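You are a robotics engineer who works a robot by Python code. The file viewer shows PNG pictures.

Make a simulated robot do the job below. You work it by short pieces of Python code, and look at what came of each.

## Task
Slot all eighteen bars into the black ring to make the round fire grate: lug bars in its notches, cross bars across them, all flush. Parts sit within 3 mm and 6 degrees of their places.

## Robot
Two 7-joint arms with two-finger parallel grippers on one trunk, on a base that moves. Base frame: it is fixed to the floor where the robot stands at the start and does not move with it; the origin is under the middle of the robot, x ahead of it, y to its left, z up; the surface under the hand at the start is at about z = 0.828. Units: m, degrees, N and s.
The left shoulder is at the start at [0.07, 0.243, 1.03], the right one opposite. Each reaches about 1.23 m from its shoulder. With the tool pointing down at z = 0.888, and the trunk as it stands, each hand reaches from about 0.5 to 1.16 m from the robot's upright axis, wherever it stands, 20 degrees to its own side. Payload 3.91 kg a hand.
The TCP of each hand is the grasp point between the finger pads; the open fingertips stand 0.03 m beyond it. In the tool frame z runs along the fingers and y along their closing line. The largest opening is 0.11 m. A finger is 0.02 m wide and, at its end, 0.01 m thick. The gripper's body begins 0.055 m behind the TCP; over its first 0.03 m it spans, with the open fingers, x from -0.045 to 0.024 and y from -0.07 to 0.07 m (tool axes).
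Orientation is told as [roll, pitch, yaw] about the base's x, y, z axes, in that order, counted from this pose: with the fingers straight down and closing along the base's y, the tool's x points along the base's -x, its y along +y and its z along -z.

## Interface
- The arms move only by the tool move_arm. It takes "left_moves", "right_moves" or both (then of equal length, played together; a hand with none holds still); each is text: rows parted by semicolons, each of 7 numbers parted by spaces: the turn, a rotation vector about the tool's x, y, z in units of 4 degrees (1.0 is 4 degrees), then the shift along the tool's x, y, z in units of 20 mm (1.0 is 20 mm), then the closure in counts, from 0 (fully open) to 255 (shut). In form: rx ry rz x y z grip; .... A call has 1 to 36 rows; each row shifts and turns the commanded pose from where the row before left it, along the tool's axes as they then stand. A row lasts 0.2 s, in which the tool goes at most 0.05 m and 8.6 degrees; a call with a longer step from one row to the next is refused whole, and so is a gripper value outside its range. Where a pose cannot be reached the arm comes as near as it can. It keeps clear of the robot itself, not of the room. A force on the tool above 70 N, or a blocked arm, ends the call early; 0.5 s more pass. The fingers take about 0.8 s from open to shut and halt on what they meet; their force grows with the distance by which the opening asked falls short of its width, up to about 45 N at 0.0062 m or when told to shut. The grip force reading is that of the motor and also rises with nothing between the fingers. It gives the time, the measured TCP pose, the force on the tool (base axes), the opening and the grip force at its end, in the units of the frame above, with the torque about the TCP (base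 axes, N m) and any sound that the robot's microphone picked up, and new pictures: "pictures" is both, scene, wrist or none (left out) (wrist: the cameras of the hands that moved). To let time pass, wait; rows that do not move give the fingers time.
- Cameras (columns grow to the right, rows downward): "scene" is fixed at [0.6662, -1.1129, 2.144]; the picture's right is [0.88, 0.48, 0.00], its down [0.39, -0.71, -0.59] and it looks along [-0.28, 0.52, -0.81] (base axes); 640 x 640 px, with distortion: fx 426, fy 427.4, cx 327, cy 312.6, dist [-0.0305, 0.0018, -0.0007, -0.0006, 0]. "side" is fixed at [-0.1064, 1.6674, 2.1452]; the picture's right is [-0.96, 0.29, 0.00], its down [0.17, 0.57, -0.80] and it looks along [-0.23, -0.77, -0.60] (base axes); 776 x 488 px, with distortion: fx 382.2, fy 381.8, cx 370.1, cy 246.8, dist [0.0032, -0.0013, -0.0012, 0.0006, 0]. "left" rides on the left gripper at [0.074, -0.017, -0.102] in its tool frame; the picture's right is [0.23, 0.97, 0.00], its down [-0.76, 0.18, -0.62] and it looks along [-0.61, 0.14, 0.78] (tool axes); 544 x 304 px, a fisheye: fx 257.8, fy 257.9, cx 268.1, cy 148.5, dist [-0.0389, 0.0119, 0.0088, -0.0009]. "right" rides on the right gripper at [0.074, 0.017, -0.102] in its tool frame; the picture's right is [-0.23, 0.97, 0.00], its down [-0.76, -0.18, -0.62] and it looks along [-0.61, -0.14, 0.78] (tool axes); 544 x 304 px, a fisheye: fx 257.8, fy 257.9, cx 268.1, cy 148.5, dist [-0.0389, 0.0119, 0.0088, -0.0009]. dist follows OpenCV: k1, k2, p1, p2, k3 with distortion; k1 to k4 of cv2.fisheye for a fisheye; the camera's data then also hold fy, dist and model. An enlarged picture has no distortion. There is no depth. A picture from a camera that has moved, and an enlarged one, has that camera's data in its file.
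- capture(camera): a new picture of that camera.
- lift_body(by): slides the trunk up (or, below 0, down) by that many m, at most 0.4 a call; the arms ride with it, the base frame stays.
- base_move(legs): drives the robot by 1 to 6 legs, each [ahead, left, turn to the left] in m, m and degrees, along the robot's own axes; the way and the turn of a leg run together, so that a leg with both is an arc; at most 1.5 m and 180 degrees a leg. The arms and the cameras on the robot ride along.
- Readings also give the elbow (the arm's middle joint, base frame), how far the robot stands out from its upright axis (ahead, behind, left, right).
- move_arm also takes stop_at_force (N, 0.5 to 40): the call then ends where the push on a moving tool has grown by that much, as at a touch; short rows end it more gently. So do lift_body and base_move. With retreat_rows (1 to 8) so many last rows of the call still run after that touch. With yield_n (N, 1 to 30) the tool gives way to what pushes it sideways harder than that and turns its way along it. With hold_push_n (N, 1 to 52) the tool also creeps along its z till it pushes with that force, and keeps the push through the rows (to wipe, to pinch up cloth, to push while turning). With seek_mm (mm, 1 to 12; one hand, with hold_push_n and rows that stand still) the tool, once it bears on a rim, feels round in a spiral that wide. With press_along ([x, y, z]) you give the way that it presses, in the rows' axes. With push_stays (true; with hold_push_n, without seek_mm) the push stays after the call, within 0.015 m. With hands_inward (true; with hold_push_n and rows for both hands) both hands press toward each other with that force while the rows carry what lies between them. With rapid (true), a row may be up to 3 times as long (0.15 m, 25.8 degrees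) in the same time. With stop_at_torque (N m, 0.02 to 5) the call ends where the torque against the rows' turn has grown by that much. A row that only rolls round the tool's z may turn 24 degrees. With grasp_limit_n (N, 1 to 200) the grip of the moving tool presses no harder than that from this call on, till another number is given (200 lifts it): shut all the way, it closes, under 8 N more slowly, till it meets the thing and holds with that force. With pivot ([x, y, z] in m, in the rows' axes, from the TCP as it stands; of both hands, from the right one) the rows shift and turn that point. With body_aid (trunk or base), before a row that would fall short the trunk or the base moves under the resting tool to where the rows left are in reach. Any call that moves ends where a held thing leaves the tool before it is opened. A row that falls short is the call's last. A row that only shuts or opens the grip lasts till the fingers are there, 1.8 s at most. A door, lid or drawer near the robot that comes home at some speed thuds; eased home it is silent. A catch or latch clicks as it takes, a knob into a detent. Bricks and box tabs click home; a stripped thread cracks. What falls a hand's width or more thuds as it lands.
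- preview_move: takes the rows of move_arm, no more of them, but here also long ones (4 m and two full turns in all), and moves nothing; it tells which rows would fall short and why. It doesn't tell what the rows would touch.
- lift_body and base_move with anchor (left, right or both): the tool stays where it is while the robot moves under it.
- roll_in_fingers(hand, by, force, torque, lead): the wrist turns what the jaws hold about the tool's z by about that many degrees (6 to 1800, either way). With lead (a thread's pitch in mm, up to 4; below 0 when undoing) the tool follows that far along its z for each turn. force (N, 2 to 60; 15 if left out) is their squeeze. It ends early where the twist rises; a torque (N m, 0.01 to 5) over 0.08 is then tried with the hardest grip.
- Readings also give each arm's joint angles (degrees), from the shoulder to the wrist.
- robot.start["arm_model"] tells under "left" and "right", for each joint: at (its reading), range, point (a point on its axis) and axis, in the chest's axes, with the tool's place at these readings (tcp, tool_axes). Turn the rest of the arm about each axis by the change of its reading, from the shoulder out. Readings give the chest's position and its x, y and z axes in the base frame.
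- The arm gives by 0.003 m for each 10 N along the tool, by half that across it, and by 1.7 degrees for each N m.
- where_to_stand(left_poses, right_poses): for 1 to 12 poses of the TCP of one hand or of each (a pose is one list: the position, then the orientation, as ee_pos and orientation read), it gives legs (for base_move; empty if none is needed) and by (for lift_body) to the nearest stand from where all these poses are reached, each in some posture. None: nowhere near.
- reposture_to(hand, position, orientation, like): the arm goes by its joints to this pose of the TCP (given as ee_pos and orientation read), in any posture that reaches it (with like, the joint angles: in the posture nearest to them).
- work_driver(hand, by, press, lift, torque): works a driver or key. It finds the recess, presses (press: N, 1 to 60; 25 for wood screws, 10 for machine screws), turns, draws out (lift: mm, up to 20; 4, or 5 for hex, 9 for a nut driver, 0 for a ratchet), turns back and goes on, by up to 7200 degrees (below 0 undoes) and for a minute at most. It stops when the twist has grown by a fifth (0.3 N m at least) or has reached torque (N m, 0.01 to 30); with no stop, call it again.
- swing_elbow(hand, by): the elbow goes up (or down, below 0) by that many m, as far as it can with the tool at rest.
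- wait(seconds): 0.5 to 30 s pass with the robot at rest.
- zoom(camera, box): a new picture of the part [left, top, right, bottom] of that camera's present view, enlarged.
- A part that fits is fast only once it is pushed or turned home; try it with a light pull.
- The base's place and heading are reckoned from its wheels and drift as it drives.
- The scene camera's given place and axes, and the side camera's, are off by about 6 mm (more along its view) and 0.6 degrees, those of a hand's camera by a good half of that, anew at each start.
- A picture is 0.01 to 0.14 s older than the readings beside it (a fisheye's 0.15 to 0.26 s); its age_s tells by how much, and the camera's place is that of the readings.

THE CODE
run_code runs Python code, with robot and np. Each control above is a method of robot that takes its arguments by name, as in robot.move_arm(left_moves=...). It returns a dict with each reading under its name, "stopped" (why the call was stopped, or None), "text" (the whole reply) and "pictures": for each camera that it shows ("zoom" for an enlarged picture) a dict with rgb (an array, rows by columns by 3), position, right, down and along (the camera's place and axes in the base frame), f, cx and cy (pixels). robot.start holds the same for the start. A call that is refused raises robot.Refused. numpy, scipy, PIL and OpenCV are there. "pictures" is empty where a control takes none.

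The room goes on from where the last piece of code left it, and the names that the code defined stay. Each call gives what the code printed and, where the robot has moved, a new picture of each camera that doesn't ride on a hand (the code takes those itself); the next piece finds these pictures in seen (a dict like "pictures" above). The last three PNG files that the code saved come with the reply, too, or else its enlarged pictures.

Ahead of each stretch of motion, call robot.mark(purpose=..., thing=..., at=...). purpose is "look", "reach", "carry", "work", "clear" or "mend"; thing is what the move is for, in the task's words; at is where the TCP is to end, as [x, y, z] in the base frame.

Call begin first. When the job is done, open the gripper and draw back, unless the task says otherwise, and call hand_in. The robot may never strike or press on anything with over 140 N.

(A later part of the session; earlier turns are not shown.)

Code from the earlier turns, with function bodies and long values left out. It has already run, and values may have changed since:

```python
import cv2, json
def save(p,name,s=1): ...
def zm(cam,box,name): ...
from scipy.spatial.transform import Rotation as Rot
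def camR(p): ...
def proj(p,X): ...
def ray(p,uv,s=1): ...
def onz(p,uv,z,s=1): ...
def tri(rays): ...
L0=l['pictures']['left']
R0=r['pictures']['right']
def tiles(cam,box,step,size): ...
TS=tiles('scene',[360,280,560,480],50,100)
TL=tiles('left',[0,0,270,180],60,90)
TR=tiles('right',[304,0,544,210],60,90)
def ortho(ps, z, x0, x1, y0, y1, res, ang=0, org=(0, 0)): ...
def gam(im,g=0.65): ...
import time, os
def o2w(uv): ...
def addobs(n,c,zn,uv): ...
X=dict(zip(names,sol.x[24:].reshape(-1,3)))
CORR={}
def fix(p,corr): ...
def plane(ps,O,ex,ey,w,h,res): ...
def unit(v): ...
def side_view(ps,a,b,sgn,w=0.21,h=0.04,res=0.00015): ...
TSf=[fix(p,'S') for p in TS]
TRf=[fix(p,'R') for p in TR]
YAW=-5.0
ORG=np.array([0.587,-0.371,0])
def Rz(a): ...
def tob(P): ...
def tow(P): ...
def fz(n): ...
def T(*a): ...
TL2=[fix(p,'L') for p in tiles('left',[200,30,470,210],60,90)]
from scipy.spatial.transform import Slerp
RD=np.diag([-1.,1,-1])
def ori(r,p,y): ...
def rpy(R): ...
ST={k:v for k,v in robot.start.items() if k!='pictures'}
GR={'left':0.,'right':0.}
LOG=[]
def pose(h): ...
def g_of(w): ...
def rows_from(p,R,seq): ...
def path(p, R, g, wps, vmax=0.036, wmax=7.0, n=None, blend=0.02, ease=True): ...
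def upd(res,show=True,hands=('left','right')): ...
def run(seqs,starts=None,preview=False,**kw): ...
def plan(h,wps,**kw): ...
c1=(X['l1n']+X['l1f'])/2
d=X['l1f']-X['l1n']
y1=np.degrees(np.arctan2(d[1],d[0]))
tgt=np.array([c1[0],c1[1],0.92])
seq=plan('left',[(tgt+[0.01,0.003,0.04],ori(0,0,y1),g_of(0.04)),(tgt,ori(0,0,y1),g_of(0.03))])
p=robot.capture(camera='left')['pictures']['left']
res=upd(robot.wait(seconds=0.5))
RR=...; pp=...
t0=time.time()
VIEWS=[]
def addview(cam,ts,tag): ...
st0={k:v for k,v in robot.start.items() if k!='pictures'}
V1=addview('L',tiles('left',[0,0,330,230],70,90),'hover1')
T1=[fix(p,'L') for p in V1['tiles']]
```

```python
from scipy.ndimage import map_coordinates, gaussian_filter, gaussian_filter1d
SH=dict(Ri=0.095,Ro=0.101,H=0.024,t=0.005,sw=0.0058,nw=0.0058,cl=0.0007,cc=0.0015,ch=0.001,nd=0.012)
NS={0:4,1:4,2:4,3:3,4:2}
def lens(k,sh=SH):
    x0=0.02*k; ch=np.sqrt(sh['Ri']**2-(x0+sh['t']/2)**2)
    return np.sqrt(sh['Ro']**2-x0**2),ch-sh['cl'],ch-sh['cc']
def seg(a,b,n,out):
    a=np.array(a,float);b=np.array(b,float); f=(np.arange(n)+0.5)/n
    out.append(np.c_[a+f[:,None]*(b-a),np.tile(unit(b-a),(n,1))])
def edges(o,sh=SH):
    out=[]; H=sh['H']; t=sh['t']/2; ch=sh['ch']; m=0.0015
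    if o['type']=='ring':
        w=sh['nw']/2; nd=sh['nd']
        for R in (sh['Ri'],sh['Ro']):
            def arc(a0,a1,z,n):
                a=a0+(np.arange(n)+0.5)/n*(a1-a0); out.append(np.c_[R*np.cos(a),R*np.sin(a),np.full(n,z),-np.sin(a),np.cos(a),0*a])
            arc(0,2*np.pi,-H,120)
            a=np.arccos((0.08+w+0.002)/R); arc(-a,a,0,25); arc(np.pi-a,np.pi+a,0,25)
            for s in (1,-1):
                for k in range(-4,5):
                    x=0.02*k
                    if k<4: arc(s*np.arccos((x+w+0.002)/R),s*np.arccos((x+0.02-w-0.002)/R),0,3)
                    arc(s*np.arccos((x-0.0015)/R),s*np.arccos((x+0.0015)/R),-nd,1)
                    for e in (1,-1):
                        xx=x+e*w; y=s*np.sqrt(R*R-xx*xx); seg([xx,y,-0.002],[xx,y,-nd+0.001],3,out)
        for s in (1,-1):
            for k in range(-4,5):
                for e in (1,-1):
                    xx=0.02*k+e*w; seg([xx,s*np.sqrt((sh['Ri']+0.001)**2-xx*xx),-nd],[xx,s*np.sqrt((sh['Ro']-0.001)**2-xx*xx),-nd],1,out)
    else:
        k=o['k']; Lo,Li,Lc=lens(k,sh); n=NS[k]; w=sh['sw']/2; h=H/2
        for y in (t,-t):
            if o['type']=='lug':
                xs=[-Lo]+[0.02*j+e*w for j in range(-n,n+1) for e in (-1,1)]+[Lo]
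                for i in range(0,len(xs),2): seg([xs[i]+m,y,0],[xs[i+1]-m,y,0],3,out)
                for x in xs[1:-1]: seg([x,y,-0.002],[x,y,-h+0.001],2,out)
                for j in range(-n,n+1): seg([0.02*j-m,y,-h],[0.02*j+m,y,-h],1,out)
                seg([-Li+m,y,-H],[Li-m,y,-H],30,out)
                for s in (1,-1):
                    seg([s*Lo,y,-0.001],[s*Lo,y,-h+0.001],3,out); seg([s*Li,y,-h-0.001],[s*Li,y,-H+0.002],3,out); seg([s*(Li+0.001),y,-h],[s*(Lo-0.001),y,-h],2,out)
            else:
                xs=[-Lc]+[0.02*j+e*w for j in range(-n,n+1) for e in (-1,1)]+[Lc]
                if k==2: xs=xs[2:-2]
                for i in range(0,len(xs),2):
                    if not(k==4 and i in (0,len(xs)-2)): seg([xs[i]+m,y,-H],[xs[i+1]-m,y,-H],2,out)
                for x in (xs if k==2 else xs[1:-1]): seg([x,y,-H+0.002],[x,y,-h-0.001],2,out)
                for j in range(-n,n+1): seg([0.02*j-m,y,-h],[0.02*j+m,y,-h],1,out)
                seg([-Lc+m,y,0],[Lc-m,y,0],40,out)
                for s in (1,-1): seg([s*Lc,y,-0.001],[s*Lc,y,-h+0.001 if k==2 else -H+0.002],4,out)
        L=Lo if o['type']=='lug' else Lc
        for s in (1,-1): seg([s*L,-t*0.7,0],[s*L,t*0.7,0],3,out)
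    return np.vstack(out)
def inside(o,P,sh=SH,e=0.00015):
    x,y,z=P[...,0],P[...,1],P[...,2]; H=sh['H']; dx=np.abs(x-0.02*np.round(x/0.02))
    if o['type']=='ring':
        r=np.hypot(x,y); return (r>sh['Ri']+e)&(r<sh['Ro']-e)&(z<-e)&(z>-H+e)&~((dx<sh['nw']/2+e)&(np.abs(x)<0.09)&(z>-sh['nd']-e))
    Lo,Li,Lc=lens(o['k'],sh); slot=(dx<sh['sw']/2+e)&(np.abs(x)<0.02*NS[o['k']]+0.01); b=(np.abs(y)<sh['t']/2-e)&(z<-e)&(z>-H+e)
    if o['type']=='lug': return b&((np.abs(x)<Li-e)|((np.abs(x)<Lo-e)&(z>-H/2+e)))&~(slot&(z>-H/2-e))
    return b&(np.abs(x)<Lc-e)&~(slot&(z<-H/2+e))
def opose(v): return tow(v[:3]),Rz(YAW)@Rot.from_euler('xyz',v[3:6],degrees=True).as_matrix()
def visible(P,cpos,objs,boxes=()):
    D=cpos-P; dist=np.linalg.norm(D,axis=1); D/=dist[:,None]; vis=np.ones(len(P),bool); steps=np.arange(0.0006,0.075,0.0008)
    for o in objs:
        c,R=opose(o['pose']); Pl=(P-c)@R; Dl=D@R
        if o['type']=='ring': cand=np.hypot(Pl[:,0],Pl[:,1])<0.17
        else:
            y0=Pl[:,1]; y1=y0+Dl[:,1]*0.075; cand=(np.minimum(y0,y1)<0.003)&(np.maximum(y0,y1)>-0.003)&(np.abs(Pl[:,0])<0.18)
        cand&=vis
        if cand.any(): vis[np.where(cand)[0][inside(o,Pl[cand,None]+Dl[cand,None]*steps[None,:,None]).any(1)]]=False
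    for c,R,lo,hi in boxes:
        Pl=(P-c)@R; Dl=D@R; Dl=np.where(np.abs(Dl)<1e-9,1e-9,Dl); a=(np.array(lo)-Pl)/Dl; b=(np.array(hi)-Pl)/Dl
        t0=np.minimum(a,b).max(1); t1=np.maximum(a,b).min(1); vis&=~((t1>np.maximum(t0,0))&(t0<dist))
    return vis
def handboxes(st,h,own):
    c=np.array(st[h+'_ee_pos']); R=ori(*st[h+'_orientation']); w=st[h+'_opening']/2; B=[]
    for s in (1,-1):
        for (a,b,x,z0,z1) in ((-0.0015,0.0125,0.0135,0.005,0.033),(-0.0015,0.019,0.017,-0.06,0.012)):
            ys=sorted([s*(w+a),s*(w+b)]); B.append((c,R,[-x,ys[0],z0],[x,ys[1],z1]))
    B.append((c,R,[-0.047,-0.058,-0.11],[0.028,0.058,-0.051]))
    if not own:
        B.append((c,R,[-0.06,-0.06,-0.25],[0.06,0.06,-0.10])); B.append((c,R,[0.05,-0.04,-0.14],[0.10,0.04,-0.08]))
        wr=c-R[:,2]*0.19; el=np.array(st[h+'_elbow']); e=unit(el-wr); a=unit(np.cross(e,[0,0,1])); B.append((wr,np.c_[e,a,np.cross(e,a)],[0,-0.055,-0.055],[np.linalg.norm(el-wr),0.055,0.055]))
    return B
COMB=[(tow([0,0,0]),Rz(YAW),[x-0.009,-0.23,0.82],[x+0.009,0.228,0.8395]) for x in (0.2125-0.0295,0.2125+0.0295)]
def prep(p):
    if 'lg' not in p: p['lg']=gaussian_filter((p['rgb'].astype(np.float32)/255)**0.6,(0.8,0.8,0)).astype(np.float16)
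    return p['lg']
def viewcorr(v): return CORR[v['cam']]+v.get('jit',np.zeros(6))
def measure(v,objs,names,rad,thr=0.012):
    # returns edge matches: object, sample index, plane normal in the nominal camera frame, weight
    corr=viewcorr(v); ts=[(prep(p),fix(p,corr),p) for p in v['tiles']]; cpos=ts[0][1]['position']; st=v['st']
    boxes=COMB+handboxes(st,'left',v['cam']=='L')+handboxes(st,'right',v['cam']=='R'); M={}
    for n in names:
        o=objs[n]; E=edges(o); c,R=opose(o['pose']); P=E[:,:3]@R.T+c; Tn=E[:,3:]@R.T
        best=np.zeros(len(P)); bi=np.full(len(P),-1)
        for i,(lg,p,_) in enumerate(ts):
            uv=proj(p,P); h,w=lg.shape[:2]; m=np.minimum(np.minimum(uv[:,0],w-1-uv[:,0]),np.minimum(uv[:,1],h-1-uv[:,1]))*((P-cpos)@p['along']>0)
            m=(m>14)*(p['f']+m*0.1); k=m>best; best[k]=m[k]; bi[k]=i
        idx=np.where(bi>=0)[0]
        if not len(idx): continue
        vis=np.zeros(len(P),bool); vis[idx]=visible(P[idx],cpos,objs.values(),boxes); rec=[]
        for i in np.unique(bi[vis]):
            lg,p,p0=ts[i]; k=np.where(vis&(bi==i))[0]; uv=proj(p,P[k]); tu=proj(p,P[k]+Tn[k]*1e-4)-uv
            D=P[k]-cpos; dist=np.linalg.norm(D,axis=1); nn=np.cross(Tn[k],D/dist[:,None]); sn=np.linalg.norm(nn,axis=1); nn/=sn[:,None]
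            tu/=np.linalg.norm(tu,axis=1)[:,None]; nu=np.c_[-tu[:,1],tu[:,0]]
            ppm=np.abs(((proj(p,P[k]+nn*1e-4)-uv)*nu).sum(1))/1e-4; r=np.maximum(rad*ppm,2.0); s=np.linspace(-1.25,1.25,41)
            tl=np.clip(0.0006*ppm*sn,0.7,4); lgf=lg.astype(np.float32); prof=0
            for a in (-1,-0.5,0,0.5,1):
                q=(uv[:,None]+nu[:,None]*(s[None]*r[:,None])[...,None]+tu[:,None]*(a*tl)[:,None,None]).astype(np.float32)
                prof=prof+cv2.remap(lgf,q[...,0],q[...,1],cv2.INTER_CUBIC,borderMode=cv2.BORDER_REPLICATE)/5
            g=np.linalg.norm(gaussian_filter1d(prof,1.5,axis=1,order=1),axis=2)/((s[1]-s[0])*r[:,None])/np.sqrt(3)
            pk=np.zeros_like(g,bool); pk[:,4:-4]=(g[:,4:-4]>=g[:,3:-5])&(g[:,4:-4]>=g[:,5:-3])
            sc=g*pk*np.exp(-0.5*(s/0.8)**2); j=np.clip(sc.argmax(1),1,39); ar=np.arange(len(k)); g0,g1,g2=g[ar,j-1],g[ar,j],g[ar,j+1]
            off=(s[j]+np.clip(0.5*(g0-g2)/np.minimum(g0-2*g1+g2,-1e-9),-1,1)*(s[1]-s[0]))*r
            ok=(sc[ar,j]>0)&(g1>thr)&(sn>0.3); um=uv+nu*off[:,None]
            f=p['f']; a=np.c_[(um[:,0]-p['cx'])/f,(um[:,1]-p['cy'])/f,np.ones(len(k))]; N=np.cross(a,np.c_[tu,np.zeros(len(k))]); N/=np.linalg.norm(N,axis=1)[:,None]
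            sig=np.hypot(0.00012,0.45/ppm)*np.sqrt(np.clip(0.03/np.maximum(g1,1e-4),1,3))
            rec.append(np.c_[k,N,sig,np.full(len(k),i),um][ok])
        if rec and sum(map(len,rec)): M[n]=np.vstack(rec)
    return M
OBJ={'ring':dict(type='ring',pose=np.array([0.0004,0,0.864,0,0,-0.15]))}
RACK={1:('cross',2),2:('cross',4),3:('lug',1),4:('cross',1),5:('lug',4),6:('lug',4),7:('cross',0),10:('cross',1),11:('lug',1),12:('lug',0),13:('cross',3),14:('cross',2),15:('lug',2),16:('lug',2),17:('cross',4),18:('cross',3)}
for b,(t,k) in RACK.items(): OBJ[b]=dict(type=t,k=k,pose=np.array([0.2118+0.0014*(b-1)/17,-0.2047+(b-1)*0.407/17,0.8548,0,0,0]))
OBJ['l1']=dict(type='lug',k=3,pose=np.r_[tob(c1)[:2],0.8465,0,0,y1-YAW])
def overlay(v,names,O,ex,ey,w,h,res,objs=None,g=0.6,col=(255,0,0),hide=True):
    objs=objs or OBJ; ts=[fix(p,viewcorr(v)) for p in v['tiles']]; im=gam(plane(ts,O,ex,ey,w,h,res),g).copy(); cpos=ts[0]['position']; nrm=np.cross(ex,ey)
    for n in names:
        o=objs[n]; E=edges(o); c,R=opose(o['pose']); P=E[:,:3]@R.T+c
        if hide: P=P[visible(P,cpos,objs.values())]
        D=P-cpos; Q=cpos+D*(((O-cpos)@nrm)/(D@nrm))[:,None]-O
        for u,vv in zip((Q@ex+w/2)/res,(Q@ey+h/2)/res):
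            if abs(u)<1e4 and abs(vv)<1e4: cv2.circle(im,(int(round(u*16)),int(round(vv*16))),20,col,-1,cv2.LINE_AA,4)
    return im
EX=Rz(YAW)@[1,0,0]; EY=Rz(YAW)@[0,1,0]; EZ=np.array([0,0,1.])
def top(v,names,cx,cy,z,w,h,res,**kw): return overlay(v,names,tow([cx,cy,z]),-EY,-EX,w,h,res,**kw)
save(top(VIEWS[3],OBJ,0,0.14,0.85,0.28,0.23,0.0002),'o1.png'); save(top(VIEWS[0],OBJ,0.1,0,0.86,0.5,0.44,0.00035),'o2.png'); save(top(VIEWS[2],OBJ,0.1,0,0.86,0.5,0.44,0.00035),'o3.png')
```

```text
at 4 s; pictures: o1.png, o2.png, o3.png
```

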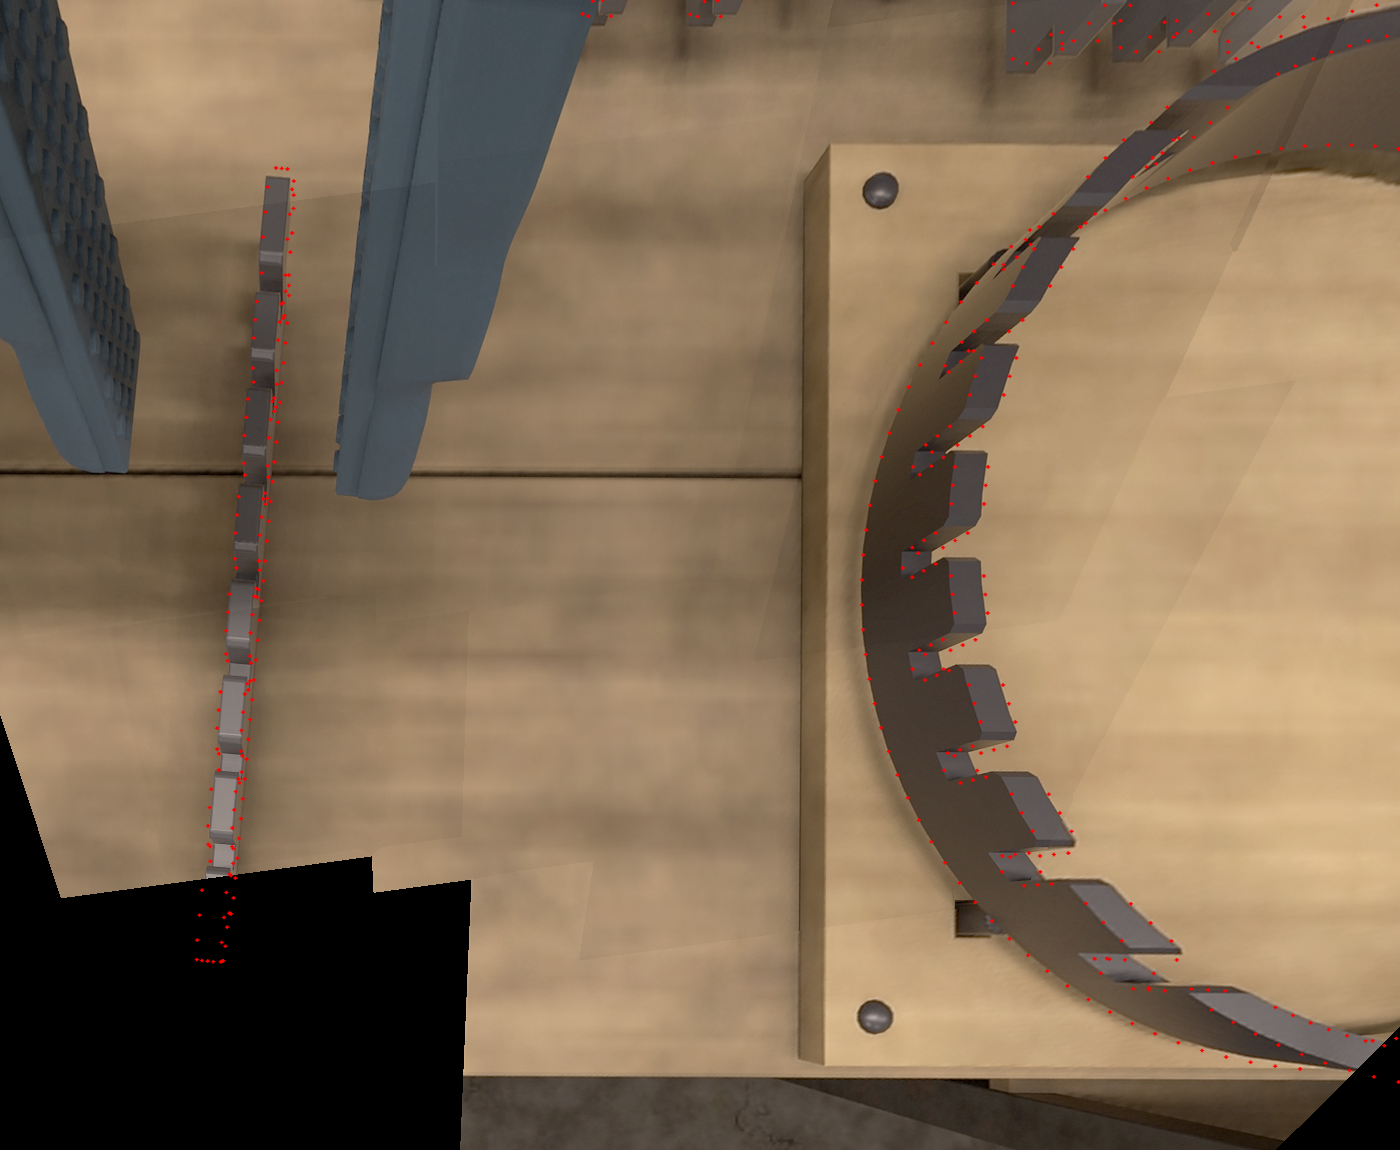

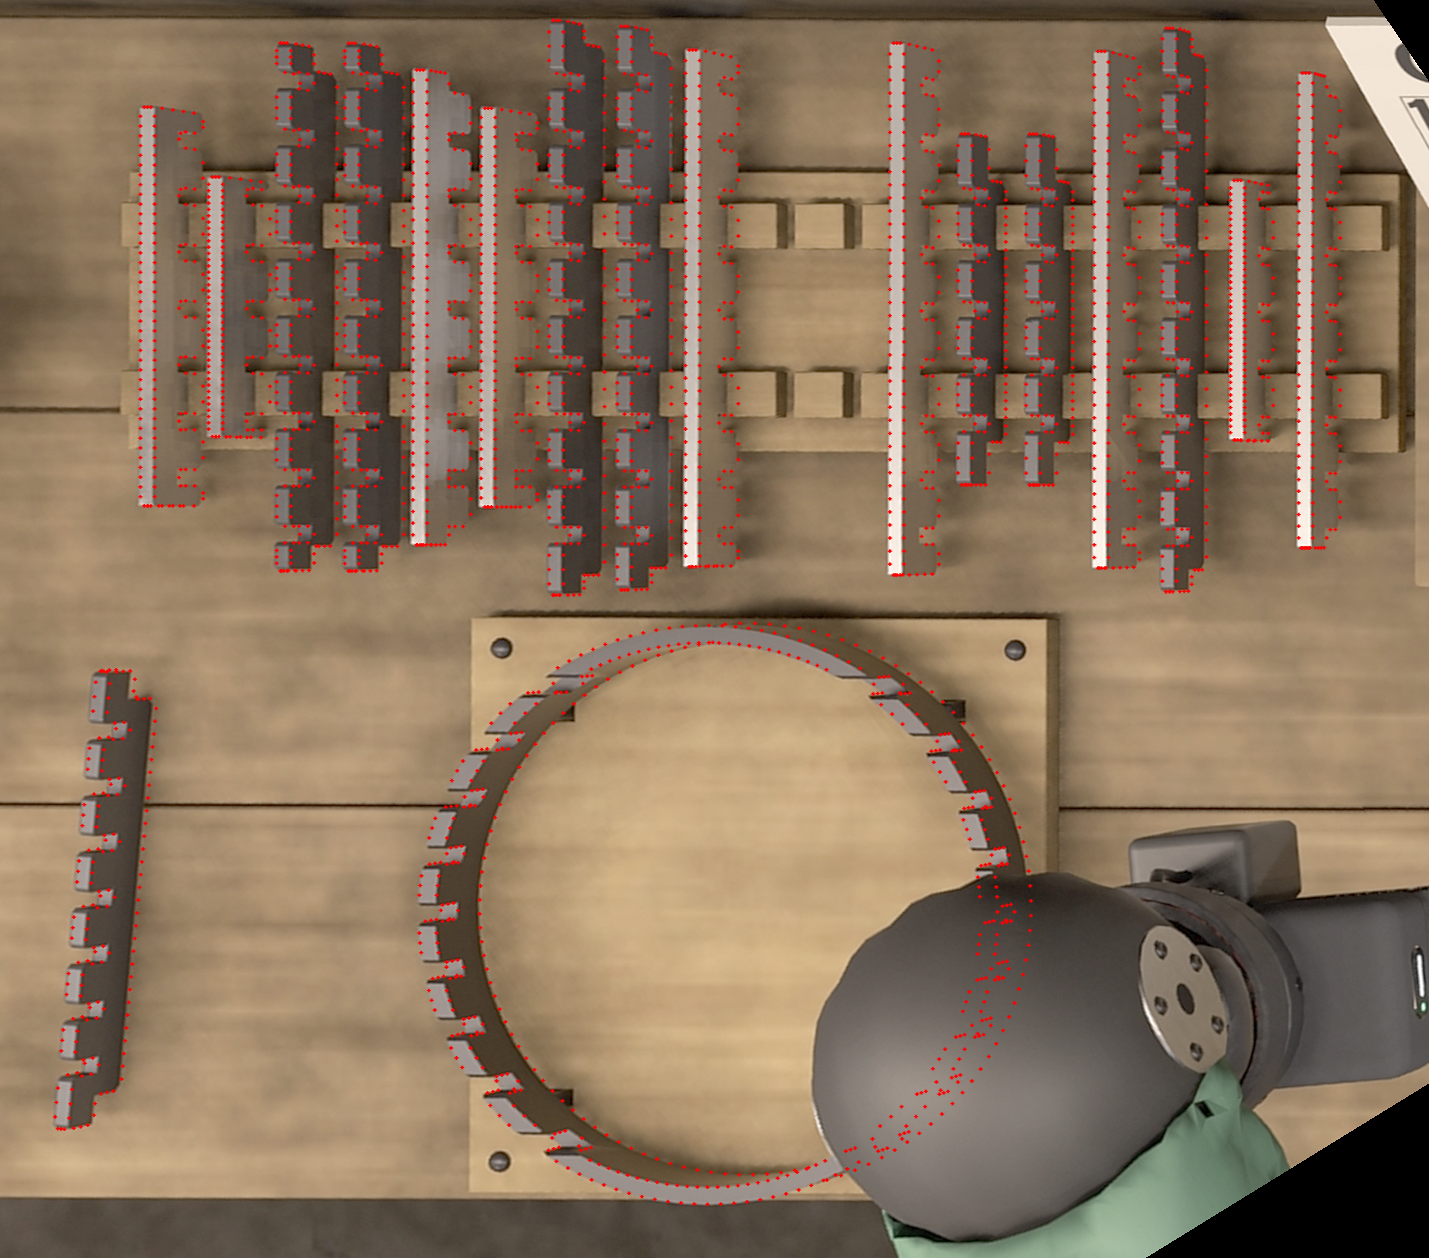

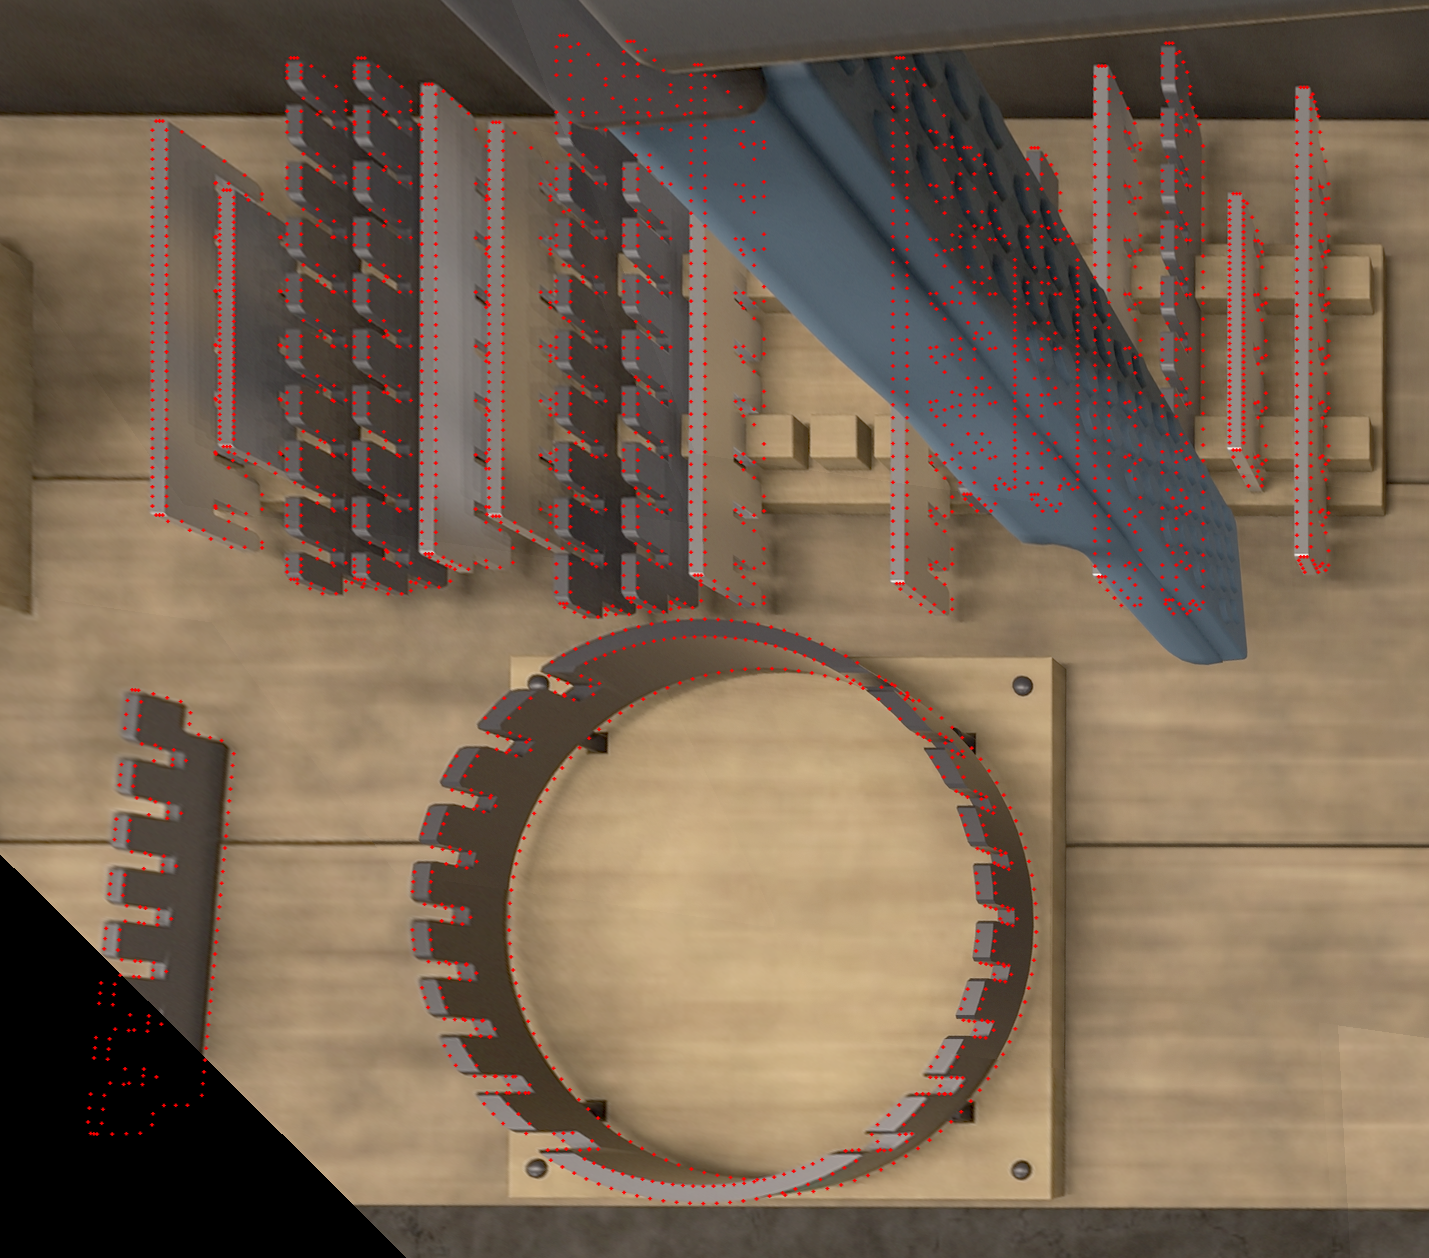

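```python
def resid(v,m,o,corr,E=None):
    if E is None: E=edges(o)
    c,R=opose(o['pose']); P=E[m[:,0].astype(int),:3]@R.T+c
    p0=v['tiles'][0]; q=fix({k:p0[k] for k in('position','right','down','along')},corr)
    Pc=(P-q['position'])@np.array([q['right'],q['down'],q['along']]).T
    return (Pc*m[:,1:4]).sum(1)/m[:,4]
def solve(views,objs,free,shape=(),cams=(),jit=None,iters=4,infl=3.0,prior=None):
    # free: name -> (list of dofs); jit: (sig_pos, sig_deg) for per-view jitter of hand cameras
    idx={}; 
    for n,ds in free.items():
        for d in ds: idx[('o',n,d)]=len(idx)
    for s in shape: idx[('s',s)]=len(idx)
    for c in cams:
        for d in range(6): idx[('c',c,d)]=len(idx)
    for i,v in enumerate(views):
        v.setdefault('jit',np.zeros(6))
        if jit and v['cam'] in 'LR':
            for d in range(6): idx[('j',i,d)]=len(idx)
    N=len(idx); p0={n:objs[n]['pose'].copy() for n in free}
    for it in range(iters):
        A=np.zeros((N,N)); b=np.zeros(N); stats=[]; Ec={}
        for i,v in enumerate(views):
            rs=[]
            for n,m in v['M'].items():
                o=v.get('objs',objs).get(n)
                if o is None: continue
                key=(o['type'],o.get('k'))
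                if key not in Ec: Ec[key]=[edges(o)]+[edges(o,{**SH,s:SH[s]+1e-5}) for s in shape]
                E=Ec[key]; corr=viewcorr(v); r=resid(v,m,o,corr,E[0]); cols=[];J=[]
                if o is objs.get(n):
                    for d in free.get(n,()):
                        e=1e-5 if d<3 else 1e-3; ps=o['pose'].copy(); ps[d]+=e; J.append((resid(v,m,{**o,'pose':ps},corr,E[0])-r)/e); cols.append(idx[('o',n,d)])
                for j,s in enumerate(shape): J.append((resid(v,m,o,corr,E[1+j])-r)/1e-5); cols.append(idx[('s',s)])
                if v['cam'] in cams or ('j',i,0) in idx:
                    for d in range(6):
                        cc=corr.copy(); cc[d]+=1e-5; jj=(resid(v,m,o,cc,E[0])-r)/1e-5
                        for kk in (('c',v['cam'],d),('j',i,d)):
                            if kk in idx: J.append(jj); cols.append(idx[kk])
                rs.append(r*m[:,4])
                if not cols: continue
                J=np.array(J).T; w=1/(1+(r/1.2)**2)/infl**2; A[np.ix_(cols,cols)]+=J.T@(J*w[:,None]); b[cols]+=J.T@(w*r)
            rs=np.concatenate(rs) if rs else np.zeros(1); stats.append((v['cam'],v['tag'],len(rs),round(float(np.median(np.abs(rs))*1000),3)))
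        for k,j in idx.items():
            if k[0]=='o': sg=(prior or (0.004,2.0))[int(k[2]>=3)]; val=objs[k[1]]['pose'][k[2]]-p0[k[1]][k[2]]
            elif k[0]=='s': sg=0.001; val=0
            elif k[0]=='c': f=1 if k[1] in 'SD' else 0.55; sg=0.004*f if k[2]<3 else np.radians(0.4*f); val=CORR[k[1]][k[2]]
            else: sg=jit[0] if k[2]<3 else np.radians(jit[1]); val=views[k[1]]['jit'][k[2]]
            A[j,j]+=1/sg**2; b[j]+=val/sg**2
        dx=-np.linalg.solve(A,b)
        for k,j in idx.items():
            if k[0]=='o': objs[k[1]]['pose'][k[2]]+=dx[j]
            elif k[0]=='s': SH[k[1]]+=dx[j]
            elif k[0]=='c': CORR[k[1]][k[2]]+=dx[j]
            else: views[k[1]]['jit'][k[2]]+=dx[j]
    sd=np.sqrt(np.diag(np.linalg.inv(A))); return stats,{k:sd[j] for k,j in idx.items()}
def fmt(c): return np.r_[c[:3]*1000,np.degrees(c[3:])].round(2)
def fp(p): return np.r_[p[:3]*1000,p[3:]].round(2)
t0=time.time()
free={n:[0,1,2,5] for n in OBJ}; free['ring']=[0,1,2,3,4,5]
for rad in (0.002,0.0012,0.0007,0.0006):
    for v in VIEWS: v['M']=measure(v,OBJ,list(OBJ),rad)
    stats,sd=solve(VIEWS,OBJ,free,shape=('Ri','Ro','H','t','sw','nw','cl','cc','nd') if rad<0.001 else (),cams='SLR',jit=(0.0005,0.1))
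    print(rad,stats,round(time.time()-t0))
print({k:round(v*1000,2) for k,v in SH.items()})
for c in 'SLR': print(c,fmt(CORR[c]))
for v in VIEWS: print(v['cam'],v['tag'],fmt(v['jit']))
for n,o in OBJ.items(): print(n,fp(o['pose']))
```

```text
0.002 [('S', 'start', 2889, 0.122), ('L', 'start', 2224, 0.126), ('R', 'start', 1694, 0.123), ('L', 'hover1', 840, 0.404)] 3
0.0012 [('S', 'start', 2849, 0.116), ('L', 'start', 2186, 0.106), ('R', 'start', 1673, 0.115), ('L', 'hover1', 735, 0.132)] 5
0.0007 [('S', 'start', 2844, 0.103), ('L', 'start', 2164, 0.094), ('R', 'start', 1662, 0.106), ('L', 'hover1', 664, 0.1)] 8
0.0006 [('S', 'start', 2843, 0.102), ('L', 'start', 2159, 0.095), ('R', 'start', 1664, 0.102), ('L', 'hover1', 643, 0.092)] 11
{'Ri': np.float64(94.9), 'Ro': np.float64(100.92), 'H': np.float64(23.83), 't': np.float64(4.97), 'sw': np.float64(5.75), 'nw': np.float64(5.85), 'cl': np.float64(0.35), 'cc': np.float64(0.97), 'ch': 1.0, 'nd': np.float64(11.99)}
S [-4.19 -3.04 -4.94 -0.68 -0.09 -0.28]
L [1.64 1.   0.72 0.24 0.13 0.11]
R [-1.27 -0.37  0.27  0.02  0.07  0.12]
S start [0. 0. 0. 0. 0. 0.]
L start [ 0.34 -0.22  0.79 -0.07 -0.1  -0.02]
R start [-0.07 -0.02  0.01  0.    0.02  0.03]
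L hover1 [-0.26  0.27 -0.75  0.12  0.13  0.04]
ring [  1.29  -0.72 863.08  -0.08  -0.01  -0.31]
1 [ 213.25 -205.72  853.33    0.      0.     -0.29]
2 [ 213.35 -181.75  853.44    0.      0.     -0.32]
3 [ 213.49 -157.73  853.28    0.      0.     -0.3 ]
4 [ 213.59 -133.82  853.43    0.      0.     -0.29]
5 [ 213.69 -109.7   853.3     0.      0.     -0.31]
6 [213.75 -85.74 853.31   0.     0.    -0.3 ]
7 [213.92 -61.82 853.2    0.     0.    -0.33]
10 [214.35  10.13 853.07   0.     0.    -0.32]
11 [214.59  34.12 853.13   0.     0.    -0.29]
12 [214.78  58.1  853.02   0.     0.    -0.3 ]
13 [214.8   82.12 852.92   0.     0.    -0.31]
14 [214.98 106.14 852.96   0.     0.    -0.31]
15 [215.1  130.12 852.88   0.     0.    -0.3 ]
16 [215.15 154.17 852.81   0.     0.    -0.31]
17 [215.19 178.22 852.73   0.     0.    -0.32]
18 [215.42 202.26 852.55   0.     0.    -0.3 ]
l1 [  5.09 231.78 844.46   0.     0.    -5.01]
at 4 s; pictures: none, as the robot has not moved
```

```python
def truecam(v):
    q=fix({k:v['tiles'][0][k] for k in('position','right','down','along')},viewcorr(v)); return q['position'],np.array([q['right'],q['down'],q['along']])
HN={'L':'left','R':'right'}
for v in VIEWS[1:]:
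    h=HN[v['cam']]; pp=np.array(v['st'][h+'_ee_pos']); RR=ori(*v['st'][h+'_orientation']); c,Rc=truecam(v); print(v['cam'],v['tag'],RR.T@(c-pp)*1000,(Rc@RR).ravel())
# nominal mount in the tool frame
def nommount(s):
    a=unit([-0.6064,0.1415*s,0.7824]); r=unit([0.2272*s,0.9738,0]); d=np.cross(a,r); M=np.array([r,d,a]); U,S_,Vt=np.linalg.svd(M)
    return np.array([0.074,-0.017*s,-0.102]),U@Vt
MOUNT={'L':nommount(1),'R':nommount(-1)}
def tooltiles(ts,cam):
    c,R=MOUNT[cam]; return [{**p,'position':c,'right':R[0],'down':R[1],'along':R[2]} for p in ts]
def grid(im,w,h,res,step=0.005):
    im=im.copy()
    for u in np.arange(-np.floor(w/2/step),np.floor(w/2/step)+1)*step: x=int(round((u+w/2)/res)); im[::4,min(x,im.shape[1]-1)]=(255,255,0) if abs(u)>1e-9 else (255,0,0)
    for u in np.arange(-np.floor(h/2/step),np.floor(h/2/step)+1)*step: y=int(round((u+h/2)/res)); im[min(y,im.shape[0]-1),::4]=(255,255,0) if abs(u)>1e-9 else (255,0,0)
    return im
FL=tiles('left',[160,80,360,230],60,90); FR=tiles('right',[90,60,470,220],60,90)
a=gam(plane(tooltiles(FL,'L'),[0.01,0,0],[0,1,0],[0,0,1],0.14,0.1,0.0001),0.45); save(grid(a,0.14,0.1,0.0001),'f1.png')
a=gam(plane(tooltiles(TL+TL2,'L'),[0.01,0,0],[0,1,0],[0,0,1],0.15,0.1,0.0001),0.45); save(grid(a,0.15,0.1,0.0001),'f2.png')
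a=gam(plane(tooltiles(FR,'R'),[0.01,0,0],[0,1,0],[0,0,1],0.15,0.1,0.0001),0.45); save(grid(a,0.15,0.1,0.0001),'f3.png')
```

```text
L start [  72.6017  -15.3937 -100.8319] [ 0.2263  0.9741 -0.0024 -0.7651  0.1762 -0.6193 -0.6028  0.142   0.7851]
R start [  72.3263   16.1063 -100.5116] [-0.228   0.9737 -0.001  -0.7619 -0.1791 -0.6224 -0.6062 -0.1412  0.7827]
L hover1 [ 72.0608 -15.6336 -99.206 ] [ 0.2274  0.9738 -0.0057 -0.766   0.1753 -0.6185 -0.6013  0.145   0.7858]
at 4 s; pictures: f1.png, f2.png, f3.png
```

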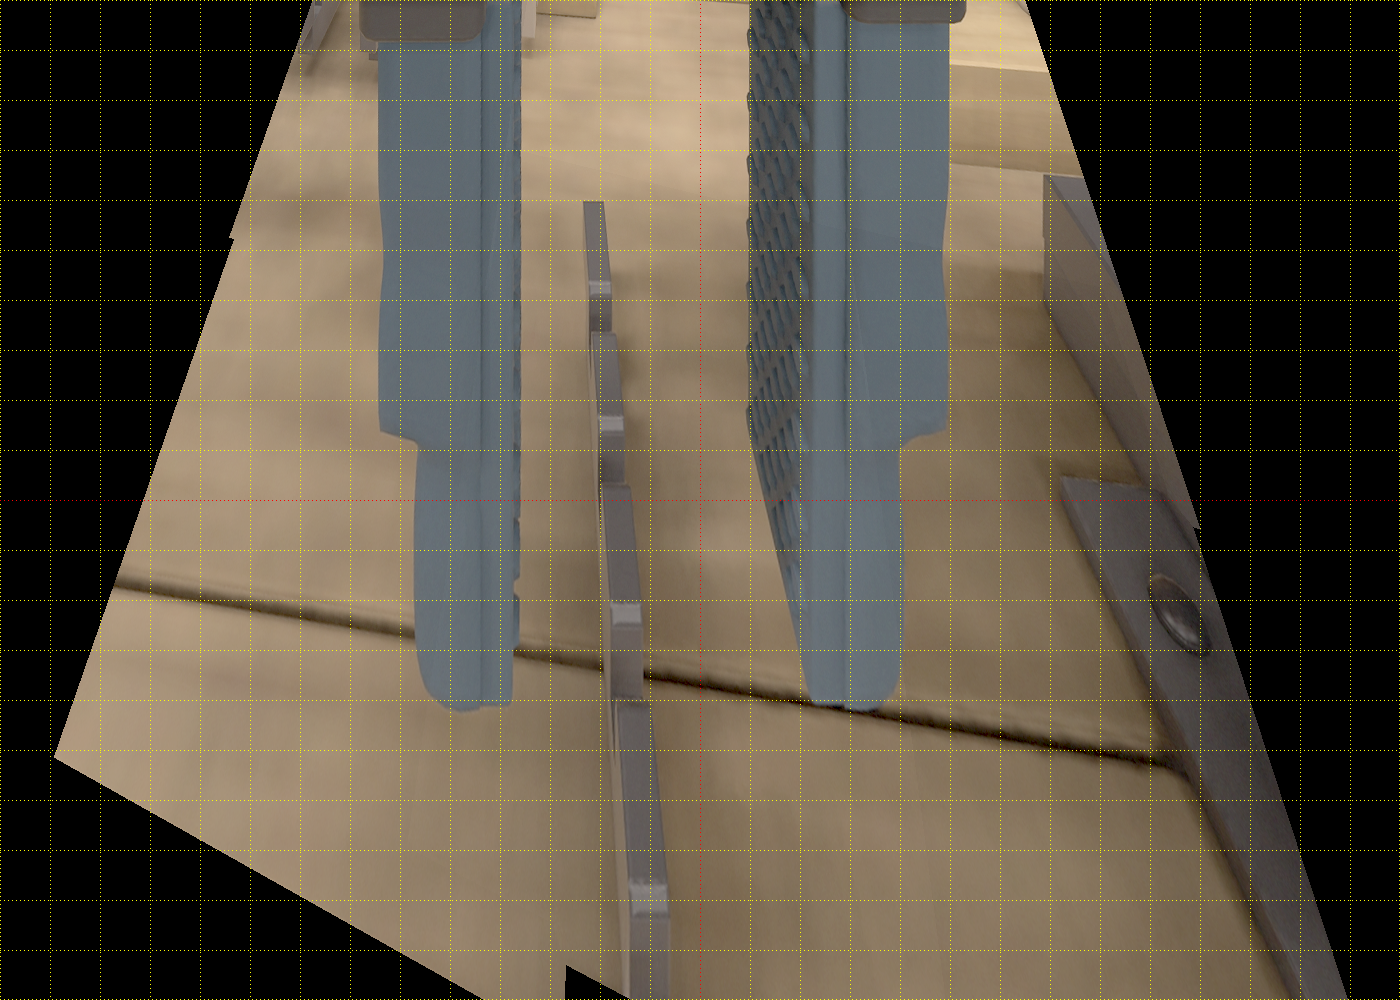

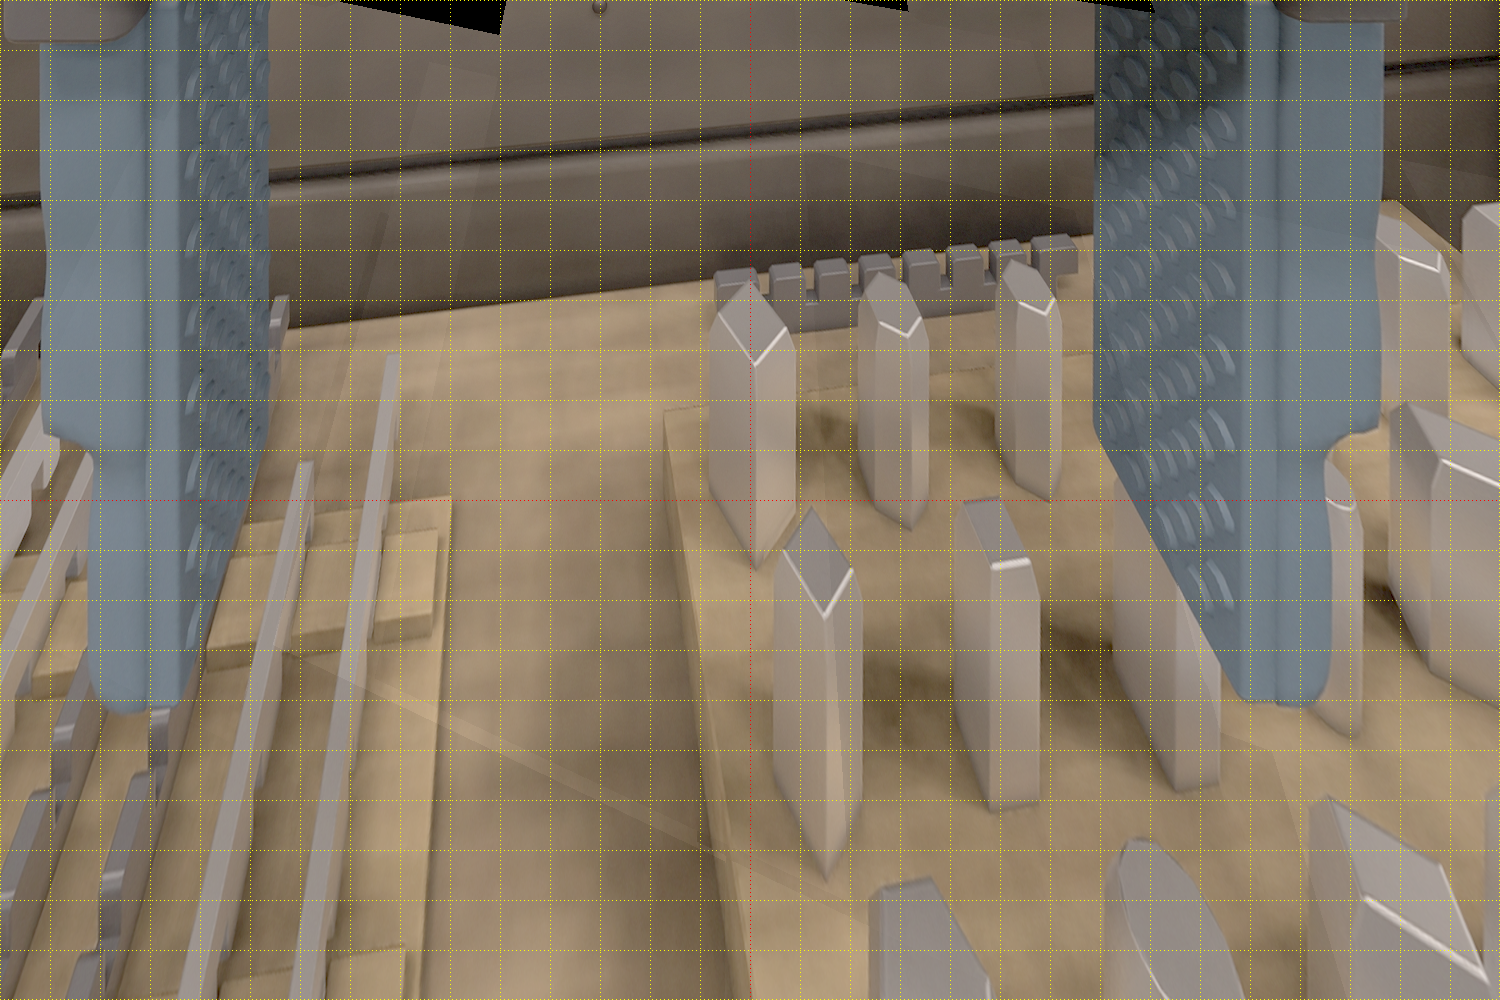

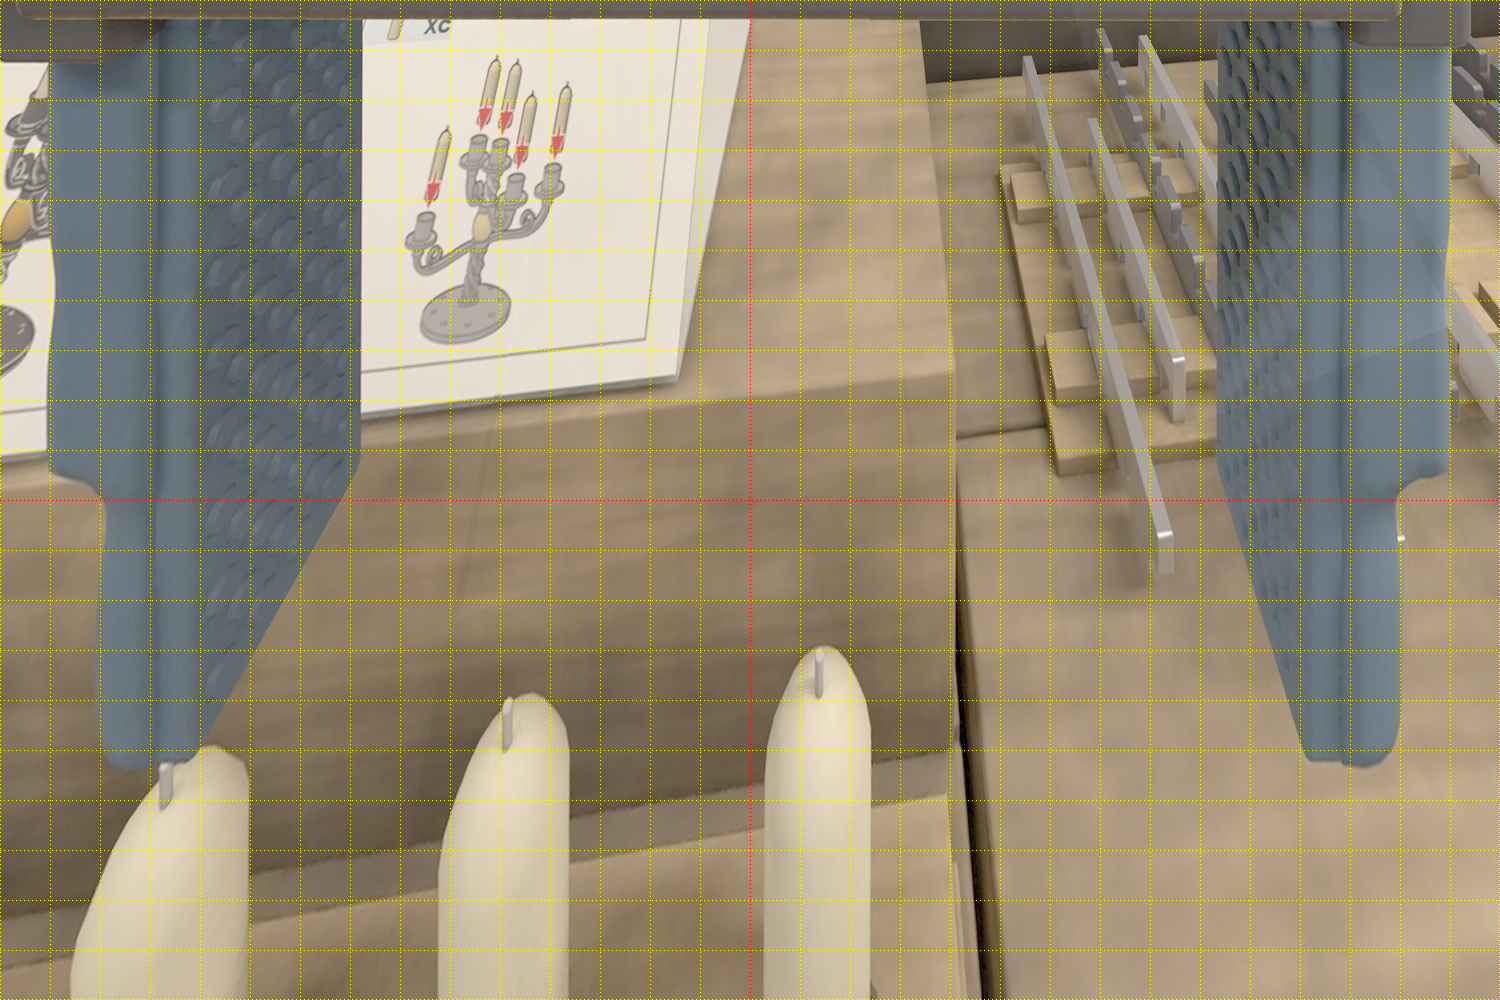

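```python
TIP=0.027
MT={'L':(np.array([0.0766,-0.01365,-0.1019]),MOUNT['L'][1].copy()),'R':(np.array([0.0737,0.017,-0.1019]),MOUNT['R'][1].copy())}
CN={'left':'L','right':'R'}
def vtool(v):
    c,Rc=truecam(v); mc,mR=MT[v['cam']]; R=Rc.T@mR; return c-R@mc,R
def rdpose(v): h=HN[v['cam']]; return np.array(v['st'][h+'_ee_pos']),ori(*v['st'][h+'_orientation'])
def report(v):
    p,R=vtool(v); q,Q=rdpose(v); print('  tool(model)',(tob(p)*1000).round(2),(rpy(R)).round(2),' model-reading',((p-q)*1000).round(2),np.degrees(Rot.from_matrix(R@Q.T).as_rotvec()).round(2))
for v in VIEWS[1:]: report(v)
def graspframe(o,depth,flip=False,dx=0.):
    c,R=opose(o['pose']); Rt=R@RD
    if flip: Rt=Rt@Rz(180)
    return c+R@[dx,0,TIP-depth],Rt
p,R=vtool(V1); q,Q=graspframe(OBJ['l1'],0.014); print(tob(q),rpy(Q))
seq=path(p,R,GR['left'],[(q+[0,0,0.03],Q,g_of(0.022)),(q,Q,g_of(0.018))],vmax=0.02,blend=0.008)
seq+=[(q,Q,255)]
robot.mark(purpose='reach',thing='loose lug bar beside the ring',at=list(map(float,q)))
res=run({'left':seq},starts={'left':(p,R)})
pic=robot.capture(camera='left')['pictures']['left']; save(gam(pic['rgb']),'l.png',2)
```

```text
tool(model) [ 115.26  270.91 1080.39] [0.08 0.17 0.05]  model-reading [ 3.53 -1.67 -1.41] [ 0.08  0.27 -0.05]
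  tool(model) [  12.06 -310.58 1080.98] [ 0.16  0.01 -0.05]  model-reading [ 1.34 -0.85 -1.42] [ 0.06  0.01 -0.05]
  tool(model) [  5.93 229.71 919.36] [  0.55   0.38 -10.38]  model-reading [ 3.53 -2.18 -3.14] [0.31 0.33 0.01]
[0.0051 0.2318 0.8575] [  0.       0.     -10.0071]
left t 5.5 b [0.0027 0.2335 0.8585] ori [-0.2, -0.4, -10.1] F [0.3, 1.2, 1.1] T [0.02, -0.07, 0.03] op 0.0045 gf 45.5 stop None
at 6 s; pictures: scene, side, l.png
```

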